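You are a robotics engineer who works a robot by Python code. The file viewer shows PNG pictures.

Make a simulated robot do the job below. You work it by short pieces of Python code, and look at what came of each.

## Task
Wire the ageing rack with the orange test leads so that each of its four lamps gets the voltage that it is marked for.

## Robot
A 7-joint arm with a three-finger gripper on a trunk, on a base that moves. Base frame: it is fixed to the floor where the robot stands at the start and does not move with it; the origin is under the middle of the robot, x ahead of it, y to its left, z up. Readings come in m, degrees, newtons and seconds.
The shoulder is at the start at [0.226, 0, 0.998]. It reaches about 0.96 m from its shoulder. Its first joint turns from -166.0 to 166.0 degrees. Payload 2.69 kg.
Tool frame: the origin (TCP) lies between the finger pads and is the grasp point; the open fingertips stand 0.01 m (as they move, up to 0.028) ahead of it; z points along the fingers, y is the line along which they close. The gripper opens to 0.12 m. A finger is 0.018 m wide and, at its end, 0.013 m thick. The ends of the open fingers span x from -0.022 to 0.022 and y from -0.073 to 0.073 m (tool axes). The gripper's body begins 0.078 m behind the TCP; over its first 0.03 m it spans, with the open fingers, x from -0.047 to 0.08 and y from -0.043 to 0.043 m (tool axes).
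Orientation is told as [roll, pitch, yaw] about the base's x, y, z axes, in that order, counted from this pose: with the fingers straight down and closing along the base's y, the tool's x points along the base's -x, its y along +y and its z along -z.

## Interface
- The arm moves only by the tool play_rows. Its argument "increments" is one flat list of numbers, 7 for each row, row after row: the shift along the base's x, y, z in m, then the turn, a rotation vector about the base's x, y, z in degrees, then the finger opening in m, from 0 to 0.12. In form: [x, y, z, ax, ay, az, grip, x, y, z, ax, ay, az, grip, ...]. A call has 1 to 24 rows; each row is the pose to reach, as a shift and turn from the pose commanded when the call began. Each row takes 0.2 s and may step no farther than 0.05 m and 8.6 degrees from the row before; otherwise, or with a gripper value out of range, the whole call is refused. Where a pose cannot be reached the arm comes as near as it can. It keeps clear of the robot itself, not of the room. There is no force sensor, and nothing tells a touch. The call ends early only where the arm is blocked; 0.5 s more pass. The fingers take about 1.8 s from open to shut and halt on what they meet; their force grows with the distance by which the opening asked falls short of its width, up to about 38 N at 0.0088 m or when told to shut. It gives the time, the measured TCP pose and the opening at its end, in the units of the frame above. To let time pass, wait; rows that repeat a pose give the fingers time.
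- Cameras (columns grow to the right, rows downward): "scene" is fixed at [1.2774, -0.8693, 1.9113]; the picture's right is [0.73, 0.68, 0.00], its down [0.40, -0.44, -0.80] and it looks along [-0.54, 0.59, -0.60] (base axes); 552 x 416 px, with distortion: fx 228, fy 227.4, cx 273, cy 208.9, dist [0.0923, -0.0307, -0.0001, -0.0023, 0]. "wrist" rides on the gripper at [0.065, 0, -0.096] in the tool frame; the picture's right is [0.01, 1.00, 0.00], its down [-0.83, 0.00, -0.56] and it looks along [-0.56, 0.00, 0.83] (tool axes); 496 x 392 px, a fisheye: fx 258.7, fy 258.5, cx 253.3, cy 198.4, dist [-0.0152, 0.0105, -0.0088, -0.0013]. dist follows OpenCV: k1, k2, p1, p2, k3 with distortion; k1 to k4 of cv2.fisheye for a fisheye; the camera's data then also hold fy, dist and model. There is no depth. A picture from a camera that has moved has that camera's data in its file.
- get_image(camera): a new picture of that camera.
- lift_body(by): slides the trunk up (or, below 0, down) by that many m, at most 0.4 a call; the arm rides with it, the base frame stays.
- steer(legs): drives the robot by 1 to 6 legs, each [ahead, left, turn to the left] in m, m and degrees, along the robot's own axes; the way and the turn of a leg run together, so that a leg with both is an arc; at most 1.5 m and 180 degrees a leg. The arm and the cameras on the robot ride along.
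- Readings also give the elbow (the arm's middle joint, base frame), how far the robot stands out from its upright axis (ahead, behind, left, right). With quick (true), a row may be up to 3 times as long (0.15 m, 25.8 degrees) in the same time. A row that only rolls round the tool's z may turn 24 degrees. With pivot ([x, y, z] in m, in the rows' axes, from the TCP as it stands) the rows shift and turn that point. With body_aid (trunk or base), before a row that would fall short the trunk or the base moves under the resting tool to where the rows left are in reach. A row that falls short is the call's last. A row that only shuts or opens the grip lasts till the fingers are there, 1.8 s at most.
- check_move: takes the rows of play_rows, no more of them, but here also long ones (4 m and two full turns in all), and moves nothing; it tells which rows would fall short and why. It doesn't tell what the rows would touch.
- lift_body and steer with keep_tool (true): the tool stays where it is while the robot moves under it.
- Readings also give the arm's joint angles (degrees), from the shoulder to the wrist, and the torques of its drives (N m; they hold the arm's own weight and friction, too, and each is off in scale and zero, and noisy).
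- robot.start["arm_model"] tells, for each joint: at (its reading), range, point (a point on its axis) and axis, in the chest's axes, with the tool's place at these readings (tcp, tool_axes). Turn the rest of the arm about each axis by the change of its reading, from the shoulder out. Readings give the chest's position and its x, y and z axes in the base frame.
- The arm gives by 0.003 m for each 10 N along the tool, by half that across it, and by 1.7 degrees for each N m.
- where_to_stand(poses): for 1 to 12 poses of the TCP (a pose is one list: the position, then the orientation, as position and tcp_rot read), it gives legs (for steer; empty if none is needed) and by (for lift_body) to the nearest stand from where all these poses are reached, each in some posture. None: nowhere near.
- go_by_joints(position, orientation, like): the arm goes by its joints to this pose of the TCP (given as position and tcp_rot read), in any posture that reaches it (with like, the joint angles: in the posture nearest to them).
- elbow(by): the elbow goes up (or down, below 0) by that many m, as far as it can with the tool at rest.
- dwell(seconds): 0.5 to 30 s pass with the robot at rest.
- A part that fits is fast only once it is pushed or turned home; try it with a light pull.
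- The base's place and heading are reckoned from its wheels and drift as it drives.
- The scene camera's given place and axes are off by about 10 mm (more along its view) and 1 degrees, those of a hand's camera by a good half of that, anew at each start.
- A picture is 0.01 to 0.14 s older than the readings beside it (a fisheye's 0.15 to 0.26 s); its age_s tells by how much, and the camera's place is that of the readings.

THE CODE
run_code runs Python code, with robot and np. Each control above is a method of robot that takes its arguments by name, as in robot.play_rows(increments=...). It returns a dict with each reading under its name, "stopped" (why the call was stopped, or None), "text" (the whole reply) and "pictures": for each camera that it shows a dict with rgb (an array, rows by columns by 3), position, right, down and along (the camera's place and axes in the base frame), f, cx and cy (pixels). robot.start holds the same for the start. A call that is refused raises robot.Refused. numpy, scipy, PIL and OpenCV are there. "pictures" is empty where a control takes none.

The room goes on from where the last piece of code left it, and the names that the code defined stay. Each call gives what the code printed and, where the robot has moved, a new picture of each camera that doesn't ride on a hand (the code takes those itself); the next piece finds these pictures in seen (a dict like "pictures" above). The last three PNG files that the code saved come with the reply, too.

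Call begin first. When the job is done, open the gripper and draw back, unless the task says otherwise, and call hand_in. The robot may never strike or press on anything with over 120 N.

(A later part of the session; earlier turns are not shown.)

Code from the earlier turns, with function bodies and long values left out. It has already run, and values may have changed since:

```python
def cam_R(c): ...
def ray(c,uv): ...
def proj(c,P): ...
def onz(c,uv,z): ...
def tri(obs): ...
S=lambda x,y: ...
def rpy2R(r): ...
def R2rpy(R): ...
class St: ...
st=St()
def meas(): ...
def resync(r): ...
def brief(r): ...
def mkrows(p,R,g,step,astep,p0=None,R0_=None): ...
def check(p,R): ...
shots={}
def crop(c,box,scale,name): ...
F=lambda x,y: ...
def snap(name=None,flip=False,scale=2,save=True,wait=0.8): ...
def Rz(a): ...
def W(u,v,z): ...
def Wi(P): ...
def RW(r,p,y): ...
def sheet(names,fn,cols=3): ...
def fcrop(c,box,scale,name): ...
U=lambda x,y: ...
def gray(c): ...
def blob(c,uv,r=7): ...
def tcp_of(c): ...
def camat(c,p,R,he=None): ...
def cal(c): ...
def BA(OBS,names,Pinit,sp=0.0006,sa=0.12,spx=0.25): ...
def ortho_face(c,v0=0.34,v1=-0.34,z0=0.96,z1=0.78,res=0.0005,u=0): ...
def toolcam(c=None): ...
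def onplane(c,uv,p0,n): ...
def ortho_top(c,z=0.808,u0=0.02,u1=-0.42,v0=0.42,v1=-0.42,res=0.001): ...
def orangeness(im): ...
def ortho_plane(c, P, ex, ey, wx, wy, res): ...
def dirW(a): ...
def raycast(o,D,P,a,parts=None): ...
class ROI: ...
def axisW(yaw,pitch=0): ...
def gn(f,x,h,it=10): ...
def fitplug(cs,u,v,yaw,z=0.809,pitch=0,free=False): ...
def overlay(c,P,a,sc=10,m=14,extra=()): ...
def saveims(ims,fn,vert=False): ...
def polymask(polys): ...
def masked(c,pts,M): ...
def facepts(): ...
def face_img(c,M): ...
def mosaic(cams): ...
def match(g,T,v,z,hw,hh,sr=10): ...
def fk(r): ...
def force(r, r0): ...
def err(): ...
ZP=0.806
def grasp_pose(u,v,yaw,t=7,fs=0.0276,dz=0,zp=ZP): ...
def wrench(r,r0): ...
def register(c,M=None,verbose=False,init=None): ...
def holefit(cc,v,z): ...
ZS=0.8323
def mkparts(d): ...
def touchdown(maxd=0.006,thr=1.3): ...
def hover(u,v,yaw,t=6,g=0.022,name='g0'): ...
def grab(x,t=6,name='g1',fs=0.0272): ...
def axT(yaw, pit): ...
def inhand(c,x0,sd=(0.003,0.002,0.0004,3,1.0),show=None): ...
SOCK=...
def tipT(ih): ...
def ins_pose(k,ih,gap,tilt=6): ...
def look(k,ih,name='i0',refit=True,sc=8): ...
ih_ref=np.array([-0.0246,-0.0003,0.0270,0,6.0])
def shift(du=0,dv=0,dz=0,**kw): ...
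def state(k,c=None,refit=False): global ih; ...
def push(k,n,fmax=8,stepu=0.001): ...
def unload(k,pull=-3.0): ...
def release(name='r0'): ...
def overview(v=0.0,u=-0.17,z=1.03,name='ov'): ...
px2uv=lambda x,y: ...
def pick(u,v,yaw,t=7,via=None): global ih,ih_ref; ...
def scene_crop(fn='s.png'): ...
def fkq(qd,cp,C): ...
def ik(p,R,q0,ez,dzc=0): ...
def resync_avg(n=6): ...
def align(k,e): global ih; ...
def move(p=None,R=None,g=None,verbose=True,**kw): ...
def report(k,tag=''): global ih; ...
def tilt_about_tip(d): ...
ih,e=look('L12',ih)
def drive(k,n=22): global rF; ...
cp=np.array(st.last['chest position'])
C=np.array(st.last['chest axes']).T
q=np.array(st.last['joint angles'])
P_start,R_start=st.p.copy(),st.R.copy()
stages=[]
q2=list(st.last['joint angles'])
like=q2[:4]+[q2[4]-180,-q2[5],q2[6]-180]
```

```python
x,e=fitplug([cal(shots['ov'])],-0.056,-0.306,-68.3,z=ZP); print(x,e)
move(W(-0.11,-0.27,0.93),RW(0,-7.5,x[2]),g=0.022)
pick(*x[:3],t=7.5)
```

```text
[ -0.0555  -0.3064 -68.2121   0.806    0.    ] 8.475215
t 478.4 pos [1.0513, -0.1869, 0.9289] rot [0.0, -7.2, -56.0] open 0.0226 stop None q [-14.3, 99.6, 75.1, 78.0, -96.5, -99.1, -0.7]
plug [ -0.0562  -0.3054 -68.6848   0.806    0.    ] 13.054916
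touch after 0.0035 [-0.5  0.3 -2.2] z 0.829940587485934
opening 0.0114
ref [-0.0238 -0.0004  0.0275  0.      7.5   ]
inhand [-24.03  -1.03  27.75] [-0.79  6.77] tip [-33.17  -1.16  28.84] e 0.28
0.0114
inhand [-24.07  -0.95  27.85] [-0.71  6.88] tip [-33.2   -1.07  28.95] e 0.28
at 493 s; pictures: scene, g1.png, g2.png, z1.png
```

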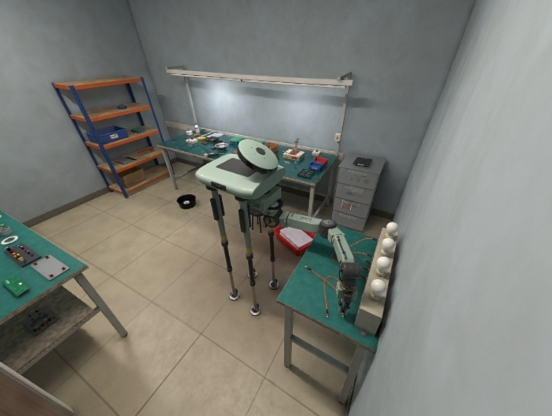

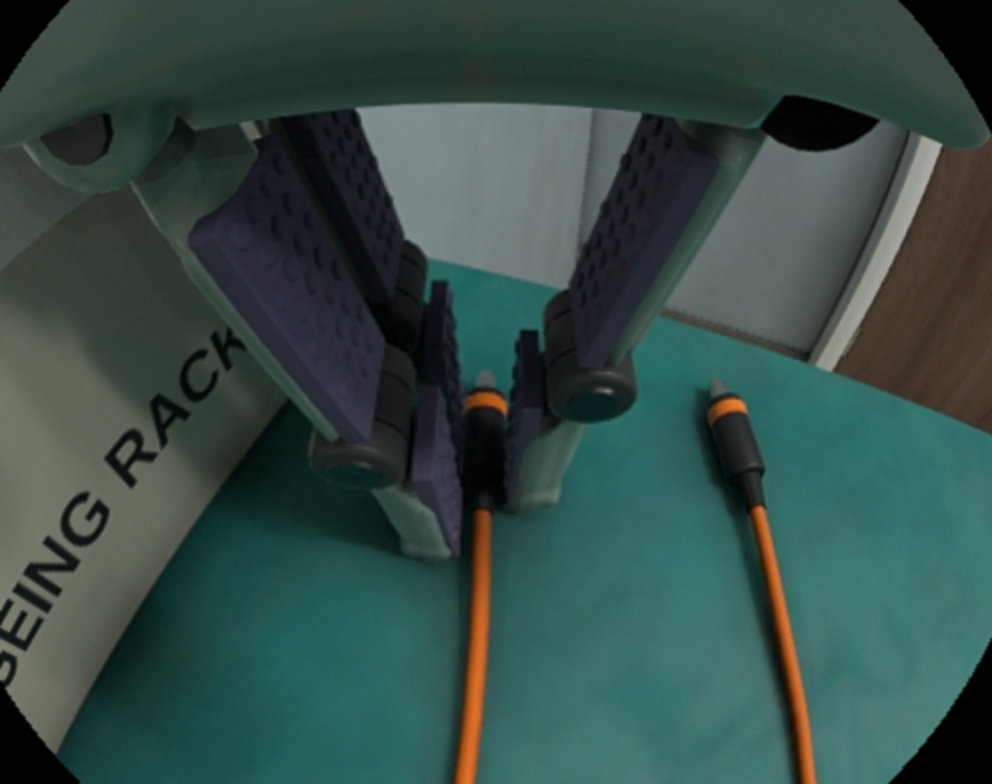

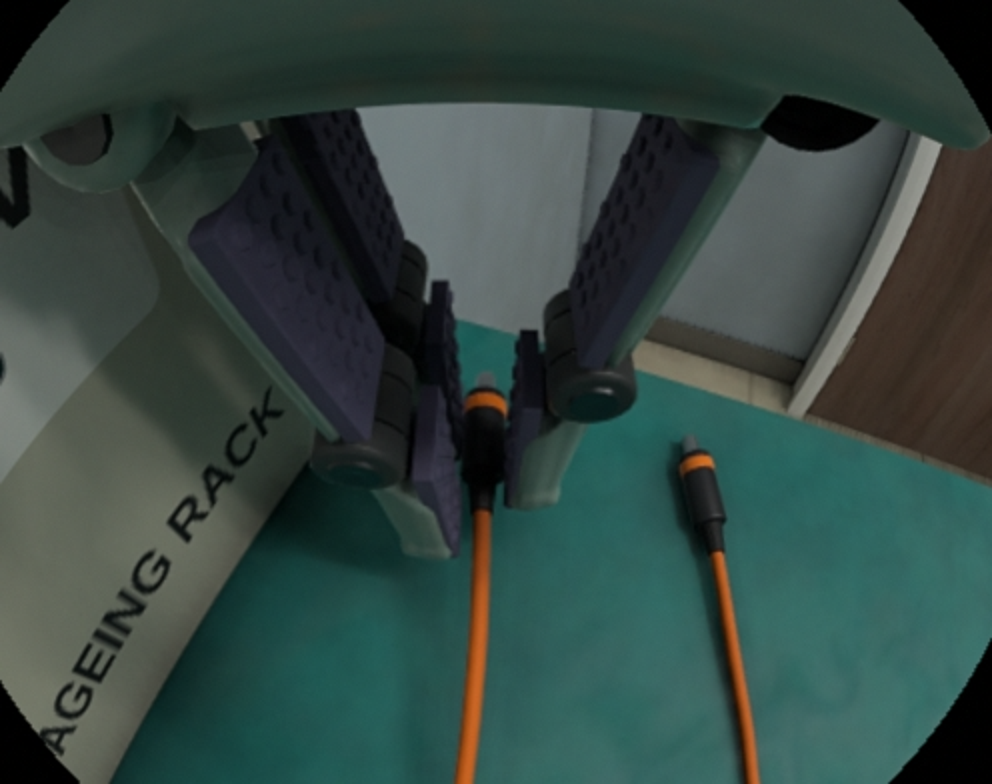

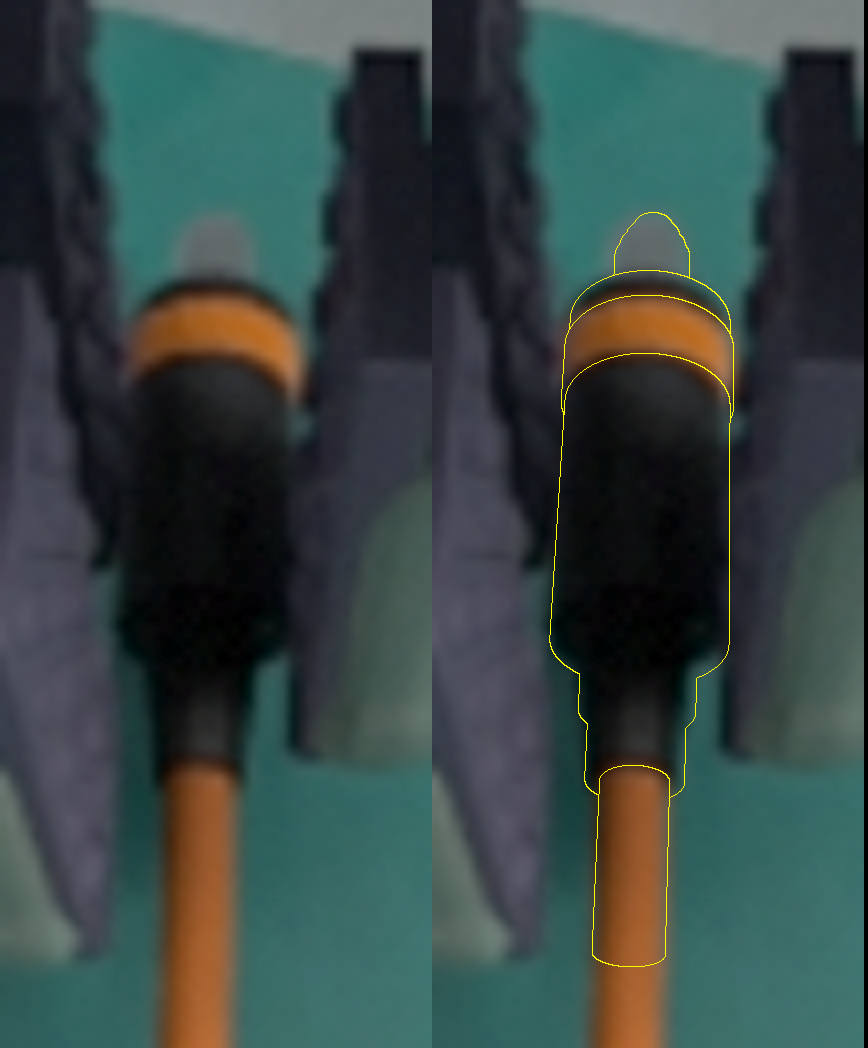

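```python
ih_ref[2]=0.0280; ih=inhand(shots['g2'],ih_ref)
move(W(-0.09,-0.23,0.885),RW(0,-7.5,-50),step=0.012,astep=4,verbose=False)
move(W(-0.09,-0.15,0.89),RW(0,-7.5,-20),step=0.012,astep=4,verbose=False)
p,R=ins_pose('S48',ih,0.04,7.5); move(p+[0,0,0.012],R,step=0.012,astep=4,verbose=False)
move(*ins_pose('S48',ih,0.015,7.5),step=0.01)
ih,e=look('S48',ih); scene_crop()
```

```text
inhand [-24.3   -0.79  28.2 ] [-0.47  6.76] tip [-33.43  -0.87  29.28] e 0.28
t 499.2 pos [1.0712, -0.005, 0.8585] rot [0.0, -7.6, 12.8] open 0.0114 stop None q [-33.6, 95.8, 81.2, 86.8, -89.1, -95.0, -56.9]
reg n 29 rms 0.19 tcp [-51.97 -95.74 857.77] -cmd [ 0.01 -0.1   0.8 ] [-0.1  -0.08  0.02] -read [-0.29 -0.36 -0.98]
inhand [-24.36  -0.63  28.26] [-0.67  6.62] tip [-33.5   -0.74  29.32] e 0.22
tip-socket mm [-14.89   0.     0.82] yaw -0.2 pitch 1.0
at 501 s; pictures: scene, i0.png, z1.png, s.png
```

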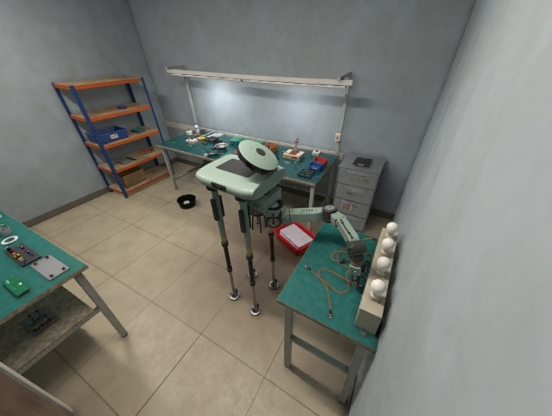

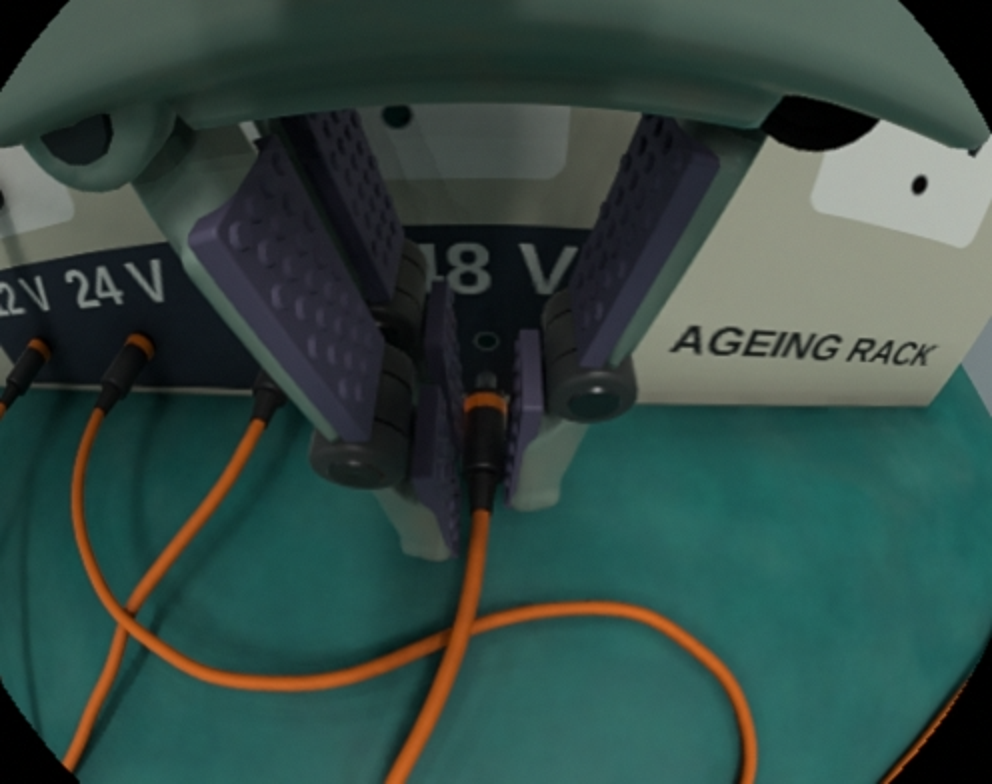

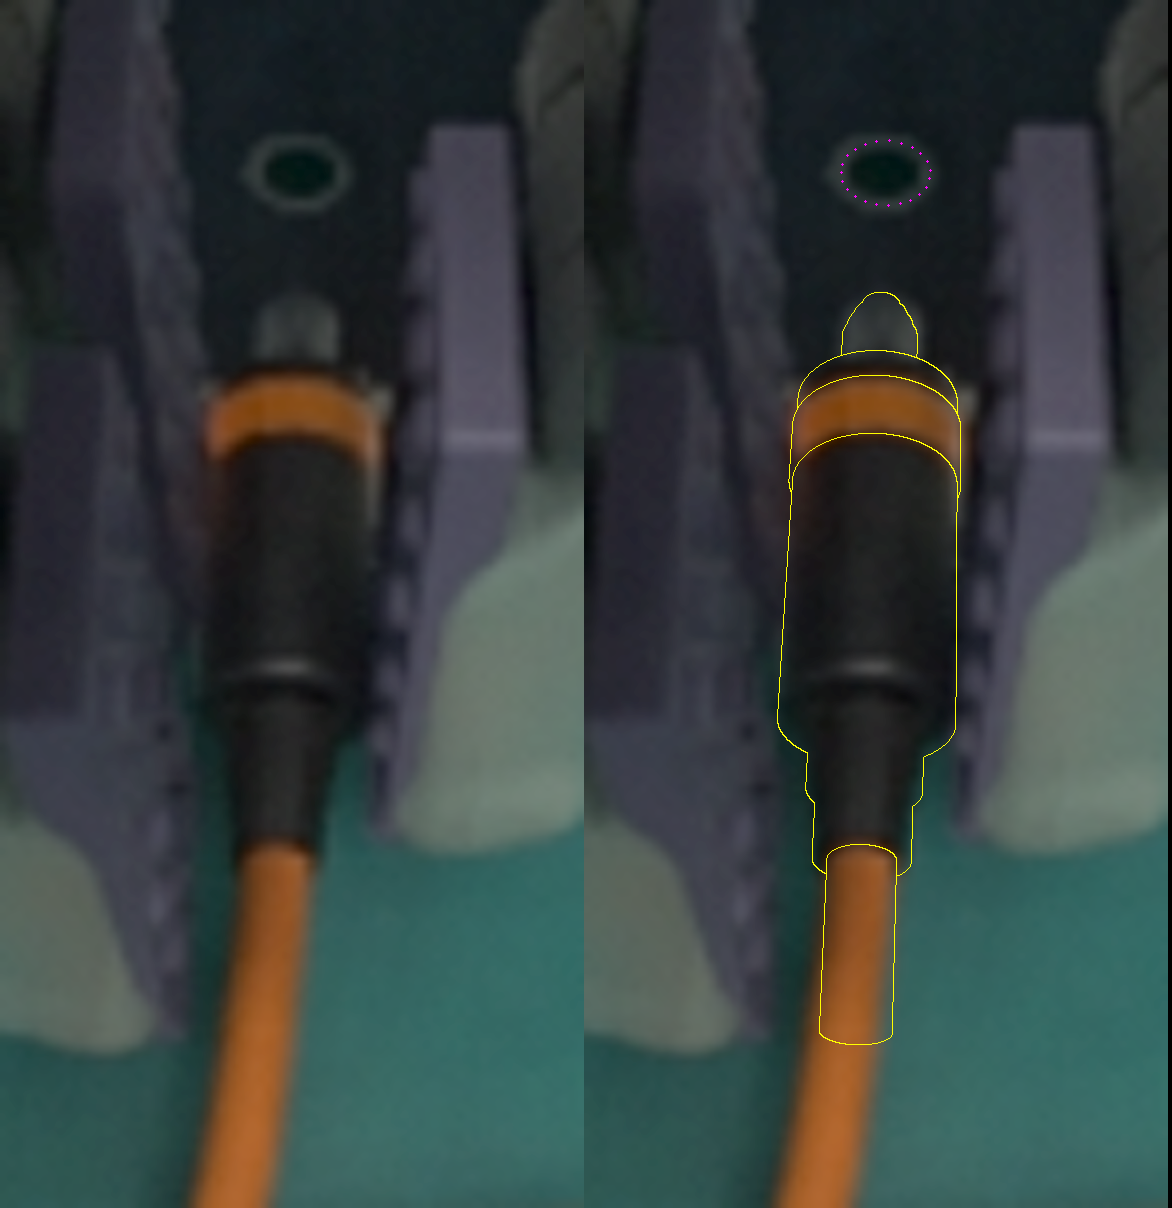

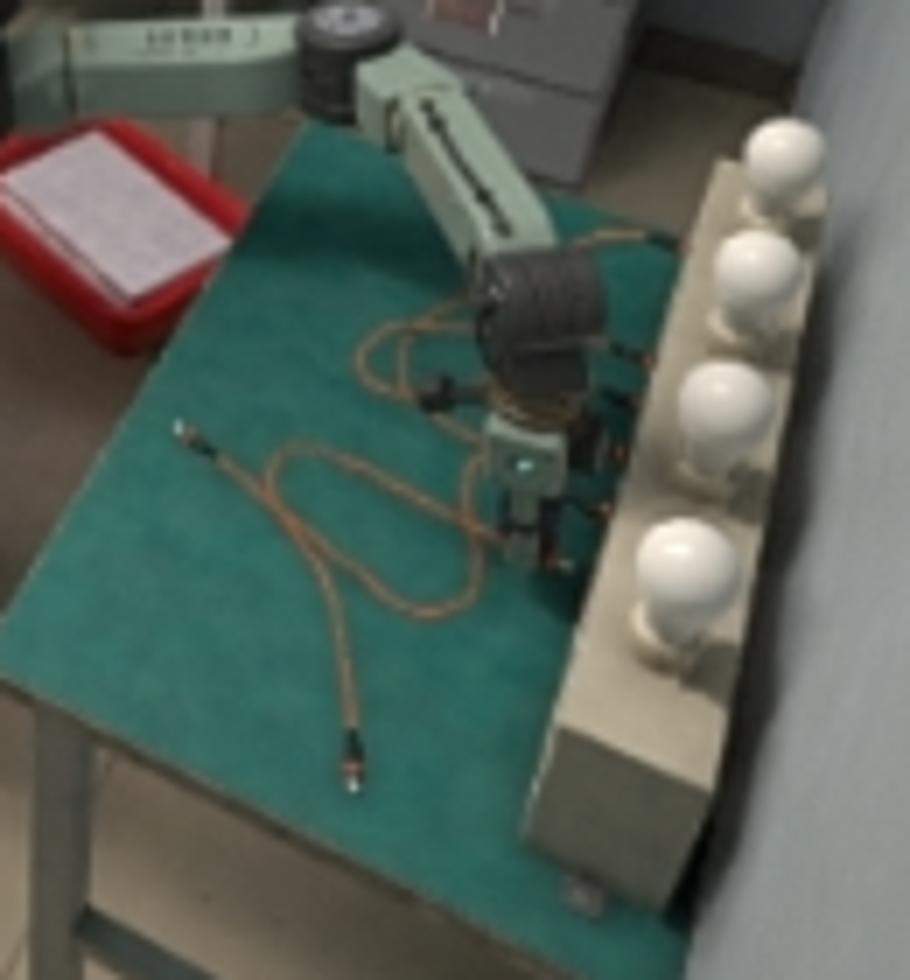

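```python
SOCK['S48']=(-0.0962,ZS+0.0004)
e=align('S48',e); ok=drive('S48'); print(ok)
SOCK['S48']=(-0.0962,ZS)
_,e=look('S48',ih)
```

```text
reg n 25 rms 0.11 tcp [-39.89 -95.42 856.82] -cmd [0.19 0.22 0.67] [-0.06 -0.03  0.08] -read [-0.58 -0.17  0.5 ]
inhand [-24.55  -0.76  28.46] [-0.92  6.24] tip [-33.7   -0.91  29.46] e 0.25
tip-socket mm [-2.62  0.21 -0.66] yaw -0.4 pitch 1.3
reg n 26 rms 0.09 tcp [-39.29 -96.4  857.76] -cmd [ 0.67 -0.61  1.14] [-0.05  0.01  0.08] -read [-0.91 -0.07 -0.91]
inhand [-24.48  -0.78  28.35] [-0.98  6.3 ] tip [-33.62  -0.94  29.36] e 0.26
tip-socket mm [-2.12 -0.8   0.34] yaw -0.4 pitch 1.2
0 tip [-1.72  0.5  -0.78] F [0.  0.1 0.2] dpitch 0.0 z 856.6
1 tip [-0.3   0.12 -0.83] F [-0.2  0.2  0.1] dpitch 0.02 z 856.6
2 tip [ 0.95 -0.05 -0.96] F [ 0.5 -0.3  0.5] dpitch 0.01 z 856.4
3 tip [ 0.96 -0.06 -0.96] F [ 0.5 -0.5  0.4] dpitch 0.01 z 856.4
4 tip [ 2.22 -0.04 -0.95] F [ 2.3 -1.2  0.4] dpitch 0.12 z 856.5
5 tip [ 2.79 -0.12 -0.95] F [ 3.1 -1.3  0.4] dpitch 0.23 z 856.6
6 tip [ 3.34 -0.04 -0.94] F [ 4.4 -1.5  0.5] dpitch 0.28 z 856.6
7 tip [ 4.09 -0.07 -0.95] F [ 4.9 -1.   0.8] dpitch 0.39 z 856.7
8 tip [ 4.86 -0.1  -0.95] F [ 7.1 -1.9  0.7] dpitch 0.44 z 856.7
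9 tip [ 4.9  -0.09 -0.95] F [ 7.4 -0.7  0.8] dpitch 0.47 z 856.7
10 tip [ 5.31 -0.01 -0.94] F [8.  0.  1.2] dpitch 0.58 z 856.8
11 tip [ 5.77 -0.09 -0.94] F [ 9.5 -1.7  1. ] dpitch 0.66 z 856.9
12 tip [ 7.65 -0.09 -0.93] F [ 7.8 -0.9  1.3] dpitch 0.55 z 856.8
13 tip [ 8.68 -0.11 -0.94] F [ 8.4 -1.8  1.1] dpitch 0.52 z 856.8
14 tip [ 9.49 -0.13 -0.88] F [ 9.3 -2.2  1.3] dpitch 0.41 z 856.8
15 tip [10.11 -0.13 -0.83] F [10.4 -2.4  1.1] dpitch 0.29 z 856.7
16 tip [10.12 -0.14 -0.82] F [12.1 -2.8  0.9] dpitch 0.37 z 856.8
17 tip [10.13 -0.12 -0.8 ] F [14.5 -2.4  1.1] dpitch 0.49 z 856.9
18 tip [10.14 -0.11 -0.79] F [18.7 -3.6  1.3] dpitch 0.66 z 857.0
True
reg n 26 rms 0.1 tcp [-26.76 -95.67 857.03] -cmd [-5.42 -0.44  0.65] [ 0.02  0.62 -0.02] -read [-1.09  0.03 -0.1 ]
inhand [-24.28  -0.67  28.3 ] [-0.72  6.94] tip [-33.41  -0.79  29.41] e 0.22
tip-socket mm [ 9.93  0.04 -0.47] yaw -0.3 pitch -0.1
at 525 s; pictures: scene, i0.png, z1.png
```

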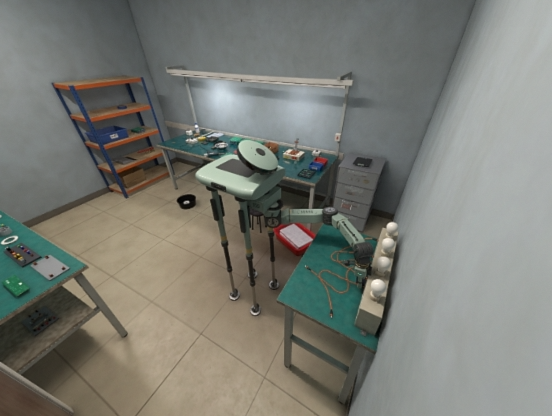

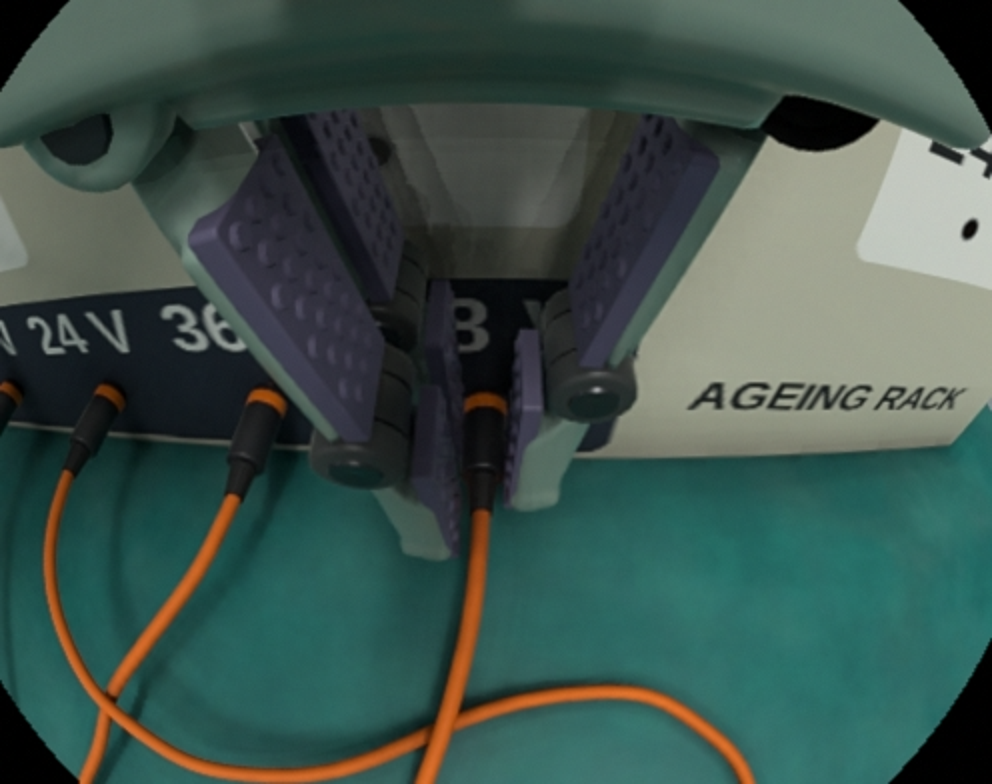

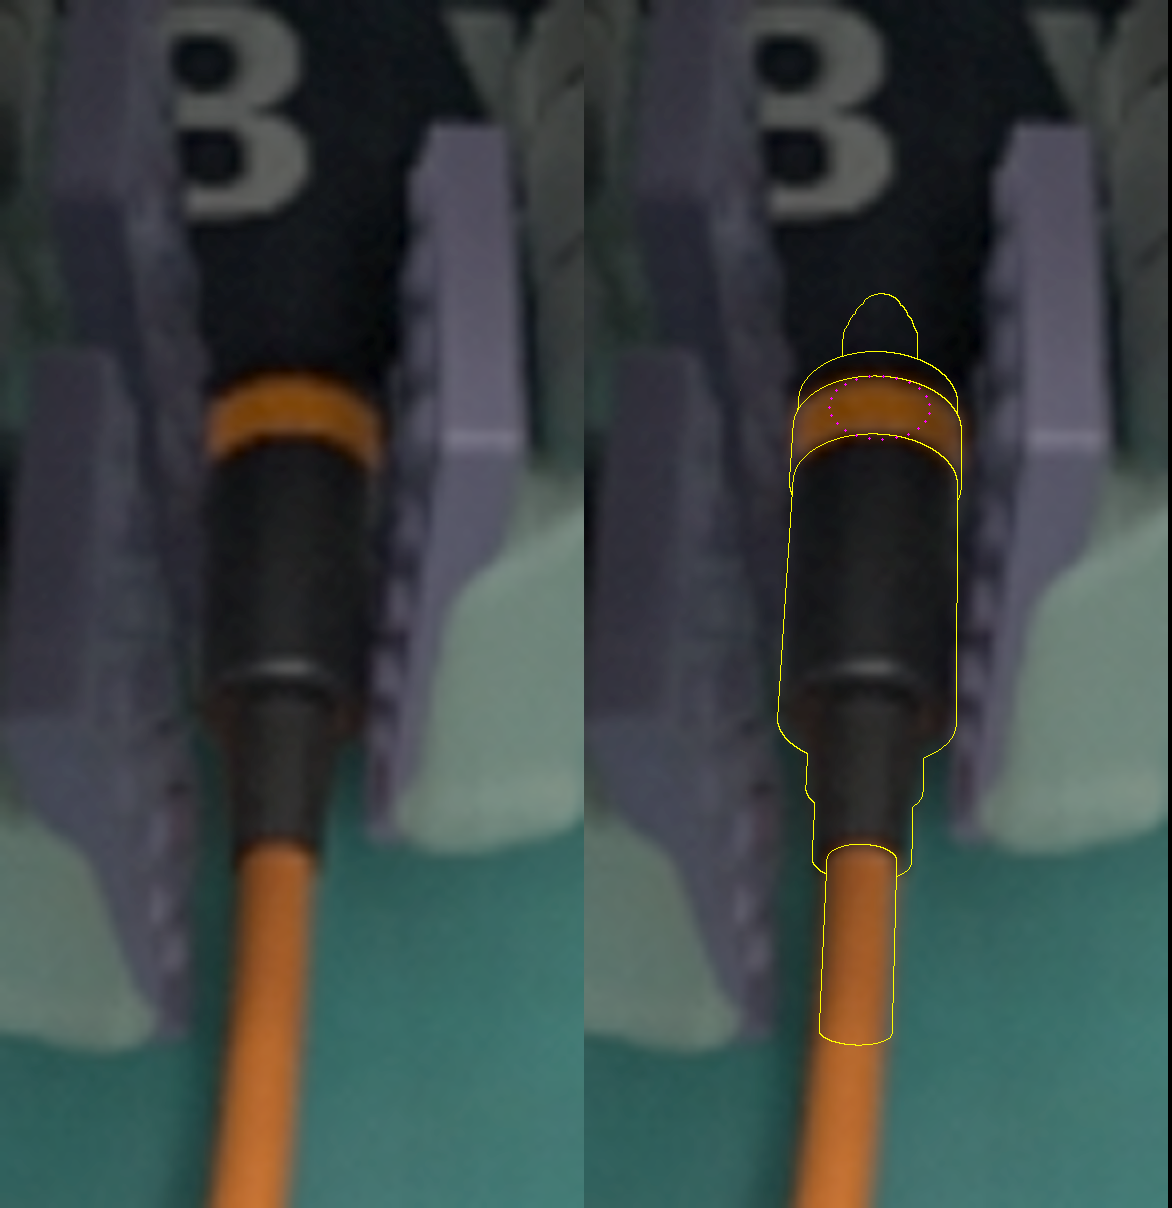

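```python
unload('S48',pull=-2.0); c=release(); c=overview(v=-0.15,u=-0.19); fcrop(c,(100,130,380,392),4,'z1')
```

```text
back 0 tip [10.14 -0.12 -0.4 ] F [14.9 -2.   1.1]
back 1 tip [10.14 -0.11 -0.39] F [13.9 -1.8  1.5]
back 2 tip [10.14 -0.12 -0.39] F [ 9.8 -0.7  1.2]
back 3 tip [10.15 -0.12 -0.38] F [ 9.4 -0.5  1.5]
back 4 tip [10.15 -0.13 -0.37] F [ 5.4  0.5 -0.3]
back 5 tip [10.16 -0.14 -0.38] F [2.2 0.7 1.1]
back 6 tip [10.16 -0.11 -0.35] F [-2.   2.8 -0.9]
rest tip [10.15 -0.1  -0.42] F [5.6 0.1 0.5]
at 540 s; pictures: scene, ov.png, top.png, z1.png
```

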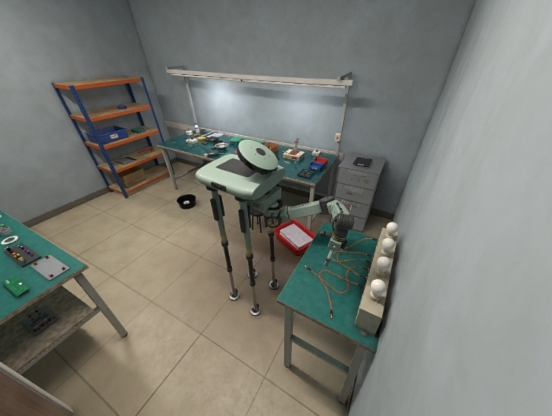

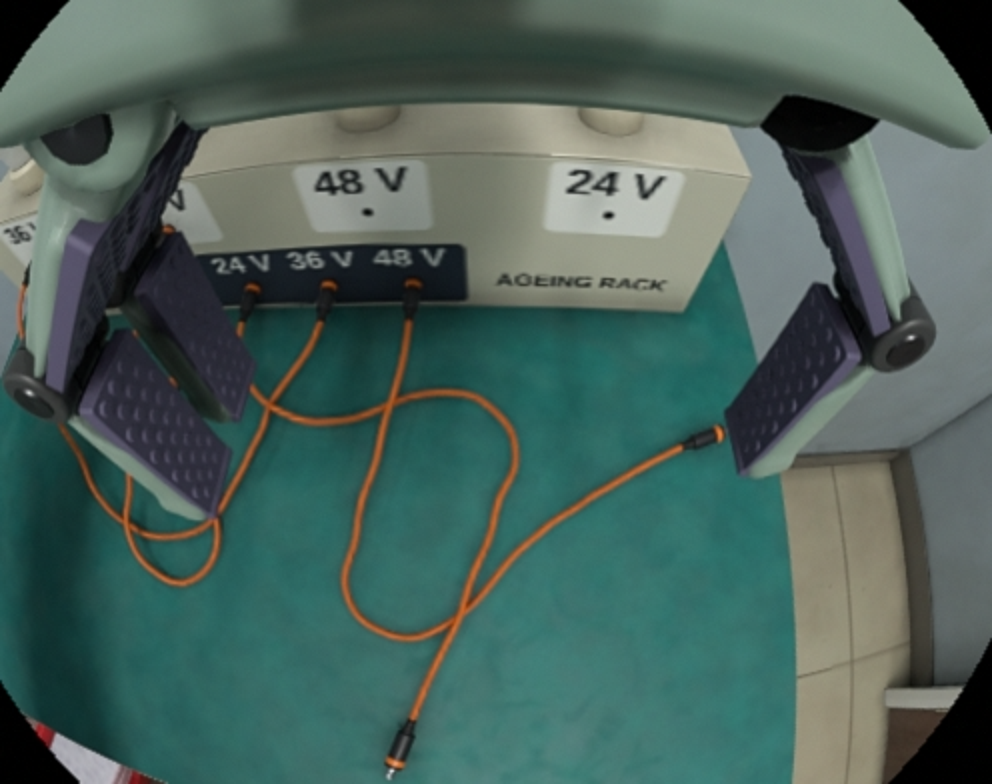

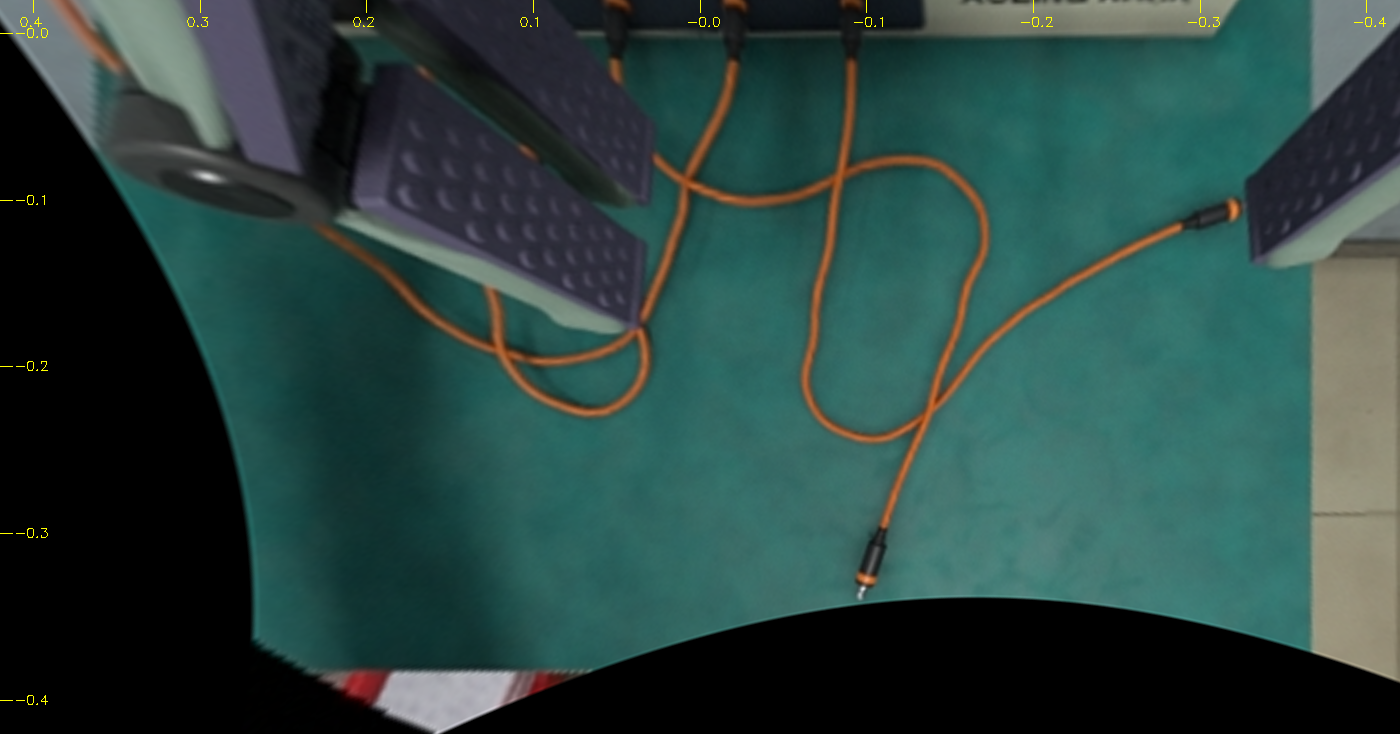

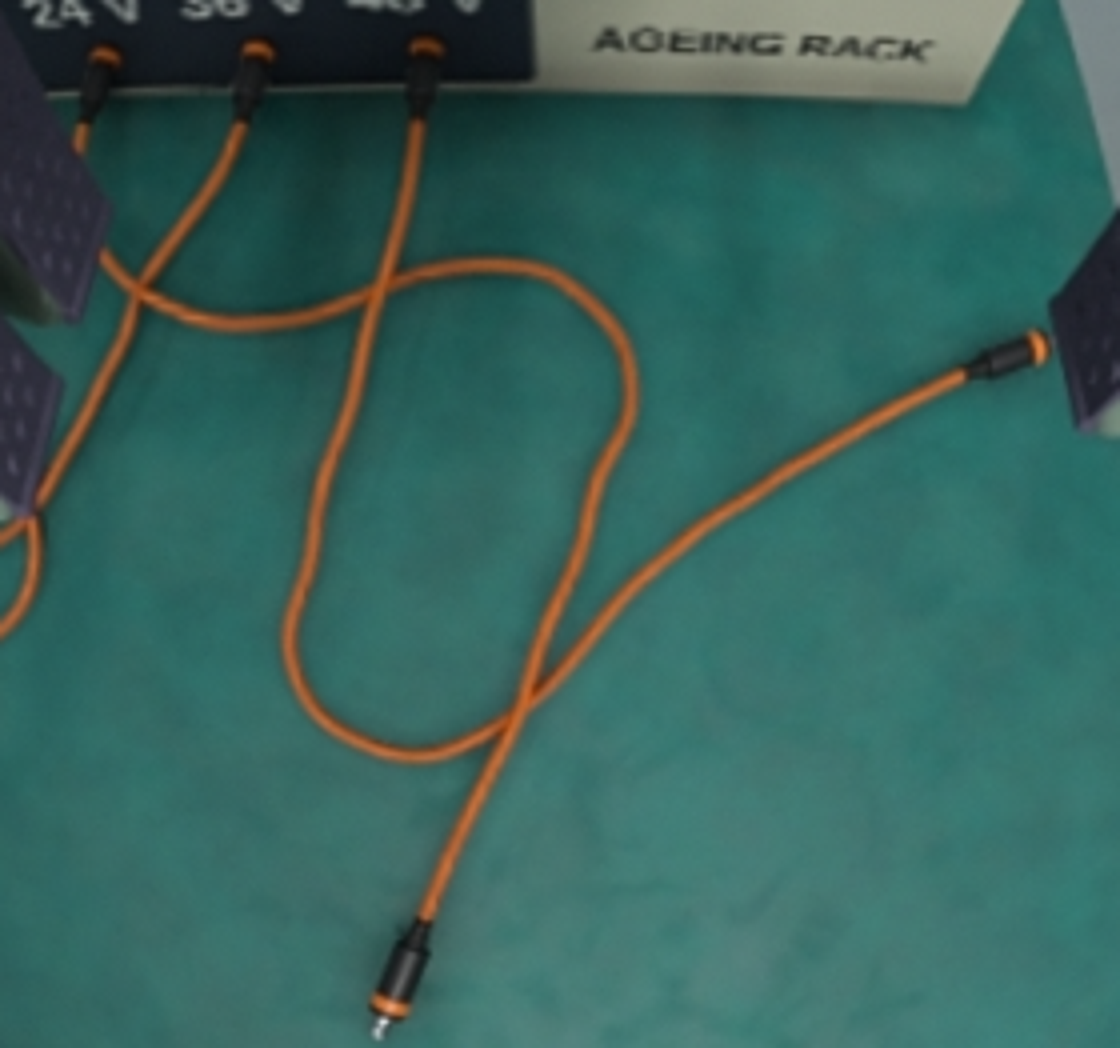

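```python
move(W(-0.25,-0.13,0.97),RW(0,-5,-90),g=0.022)
move(W(-0.28,-0.11,0.93),RW(0,-7.5,-190))
c=snap('g0',save=False); x,e=fitplug([camat(c,st.p,st.R)],-0.330,-0.098,164,z=ZP); print(x,e)
print(check(*grasp_pose(*x[:3],7.5)))
pick(*x[:3],t=7.5)
```

```text
t 543.7 pos [0.8849, -0.0815, 0.9701] rot [0.1, -4.9, -77.9] open 0.0222 stop None q [-41.6, 104.3, 65.9, 112.5, -114.0, -100.9, 9.7]
t 547.5 pos [0.8528, -0.0667, 0.9313] rot [0.0, -7.3, -178.0] open 0.0222 stop None q [-43.2, 106.3, 72.2, 115.4, -119.4, -101.0, 109.6]
[ -0.3302  -0.0976 161.9398   0.806    0.    ] 8.306329
every row is in reach
plug [ -0.3299  -0.0961 161.5796   0.806    0.    ] 13.445224
touch after 0.0035 [-0.6  0.3 -1.8] z 0.829940587485934
opening 0.0116
ref [-0.0238 -0.0004  0.0275  0.      7.5   ]
inhand [-22.82  -0.27  27.58] [0.23 6.47] tip [-31.97  -0.24  28.61] e 0.24
0.0116
inhand [-22.97  -0.36  27.99] [0.33 7.13] tip [-32.1   -0.31  29.13] e 0.3
at 561 s; pictures: scene, g1.png, g2.png, z1.png
```

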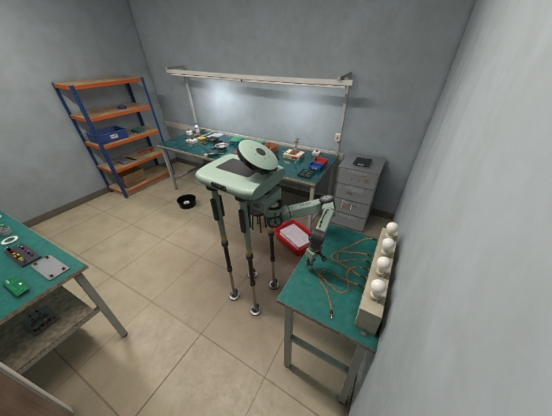

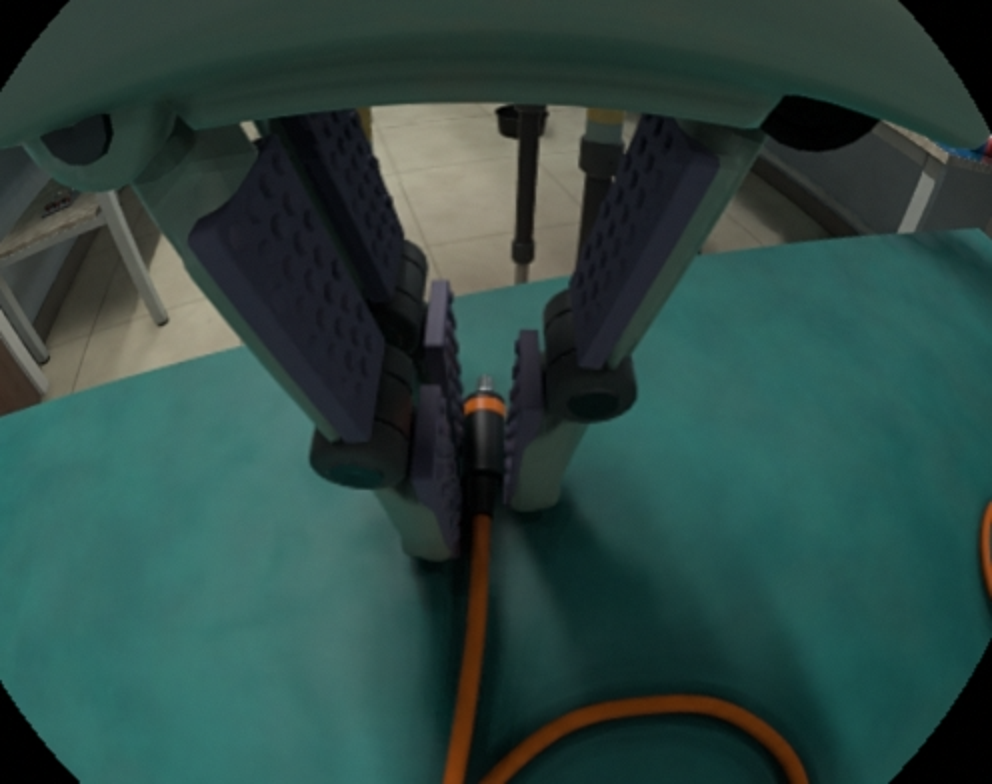

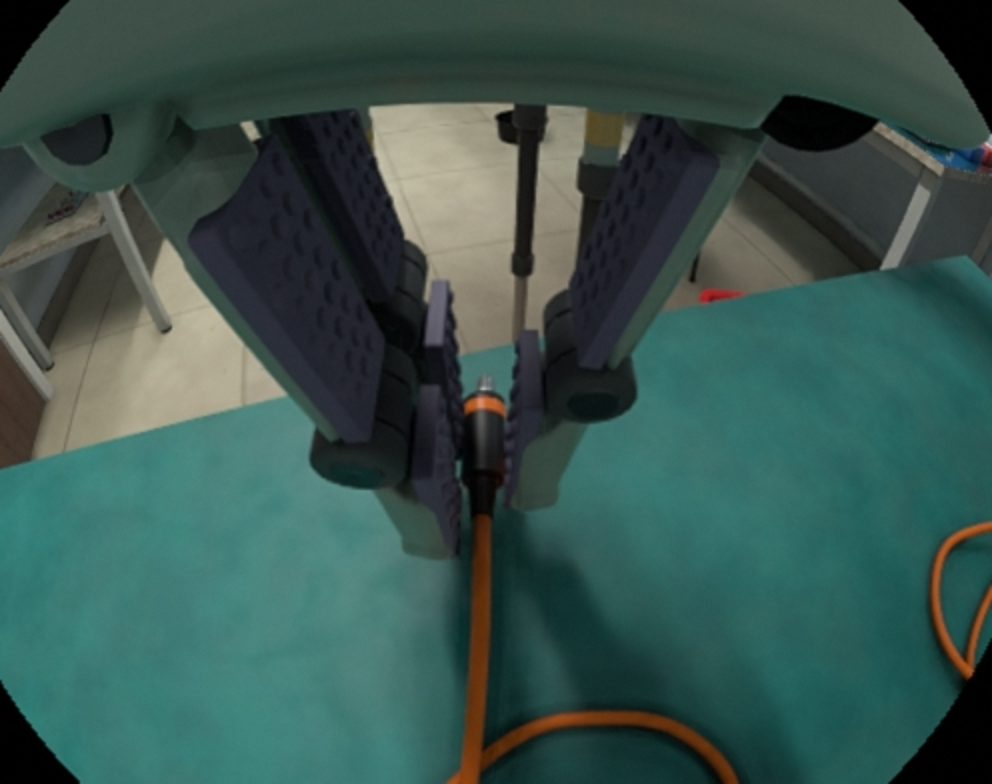

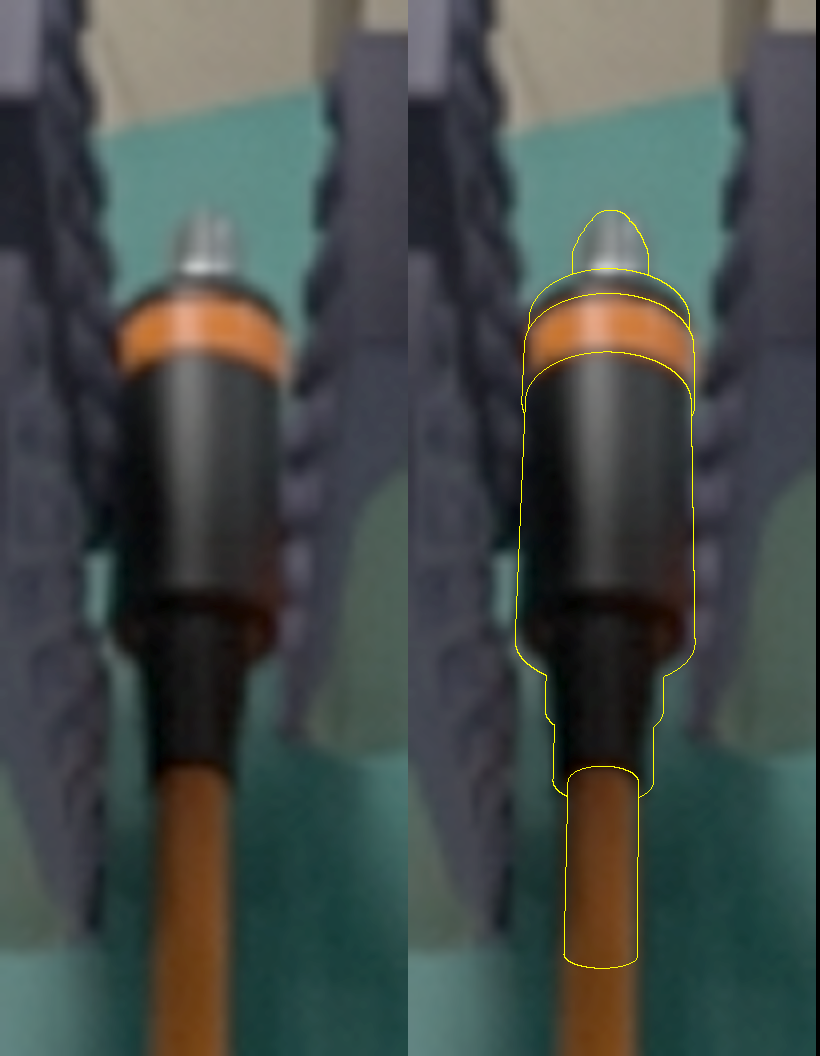

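```python
ih_ref[2]=0.0280; ih=inhand(shots['g2'],ih_ref)
move(W(-0.28,-0.17,0.895),RW(0,-7.5,-150),step=0.012,astep=4,verbose=False)
move(W(-0.22,-0.24,0.92),RW(0,-7.5,-90),step=0.012,astep=4,verbose=False)
move(W(-0.14,-0.245,0.93),RW(0,-7.5,-30),step=0.012,astep=4,verbose=False)
move(*ins_pose('L24',ih,0.04,7.5),step=0.012,astep=4,verbose=False)
move(*ins_pose('L24',ih,0.015,7.5),step=0.01)
ih,e=look('L24',ih); scene_crop()
```

```text
inhand [-23.26  -0.37  28.33] [0.3 6.6] tip [-32.4   -0.33  29.39] e 0.3
t 574.6 pos [1.0982, -0.1302, 0.9299] rot [0.1, -7.4, 11.7] open 0.0116 stop None q [-14.6, 110.0, 90.4, 70.0, -102.6, -92.6, -58.4]
reg n 30 rms 0.23 tcp [ -51.67 -224.93  929.89] -cmd [-0.71 -0.45 -0.46] [ 0.05  0.13 -0.19] -read [ 0.62 -0.59 -0.18]
inhand [-23.02  -0.85  28.29] [-1.13  6.78] tip [-32.15  -1.03  29.37] e 0.24
tip-socket mm [-16.02  -1.24  -0.55] yaw -1.6 pitch 0.6
at 575 s; pictures: scene, i0.png, z1.png, s.png
```

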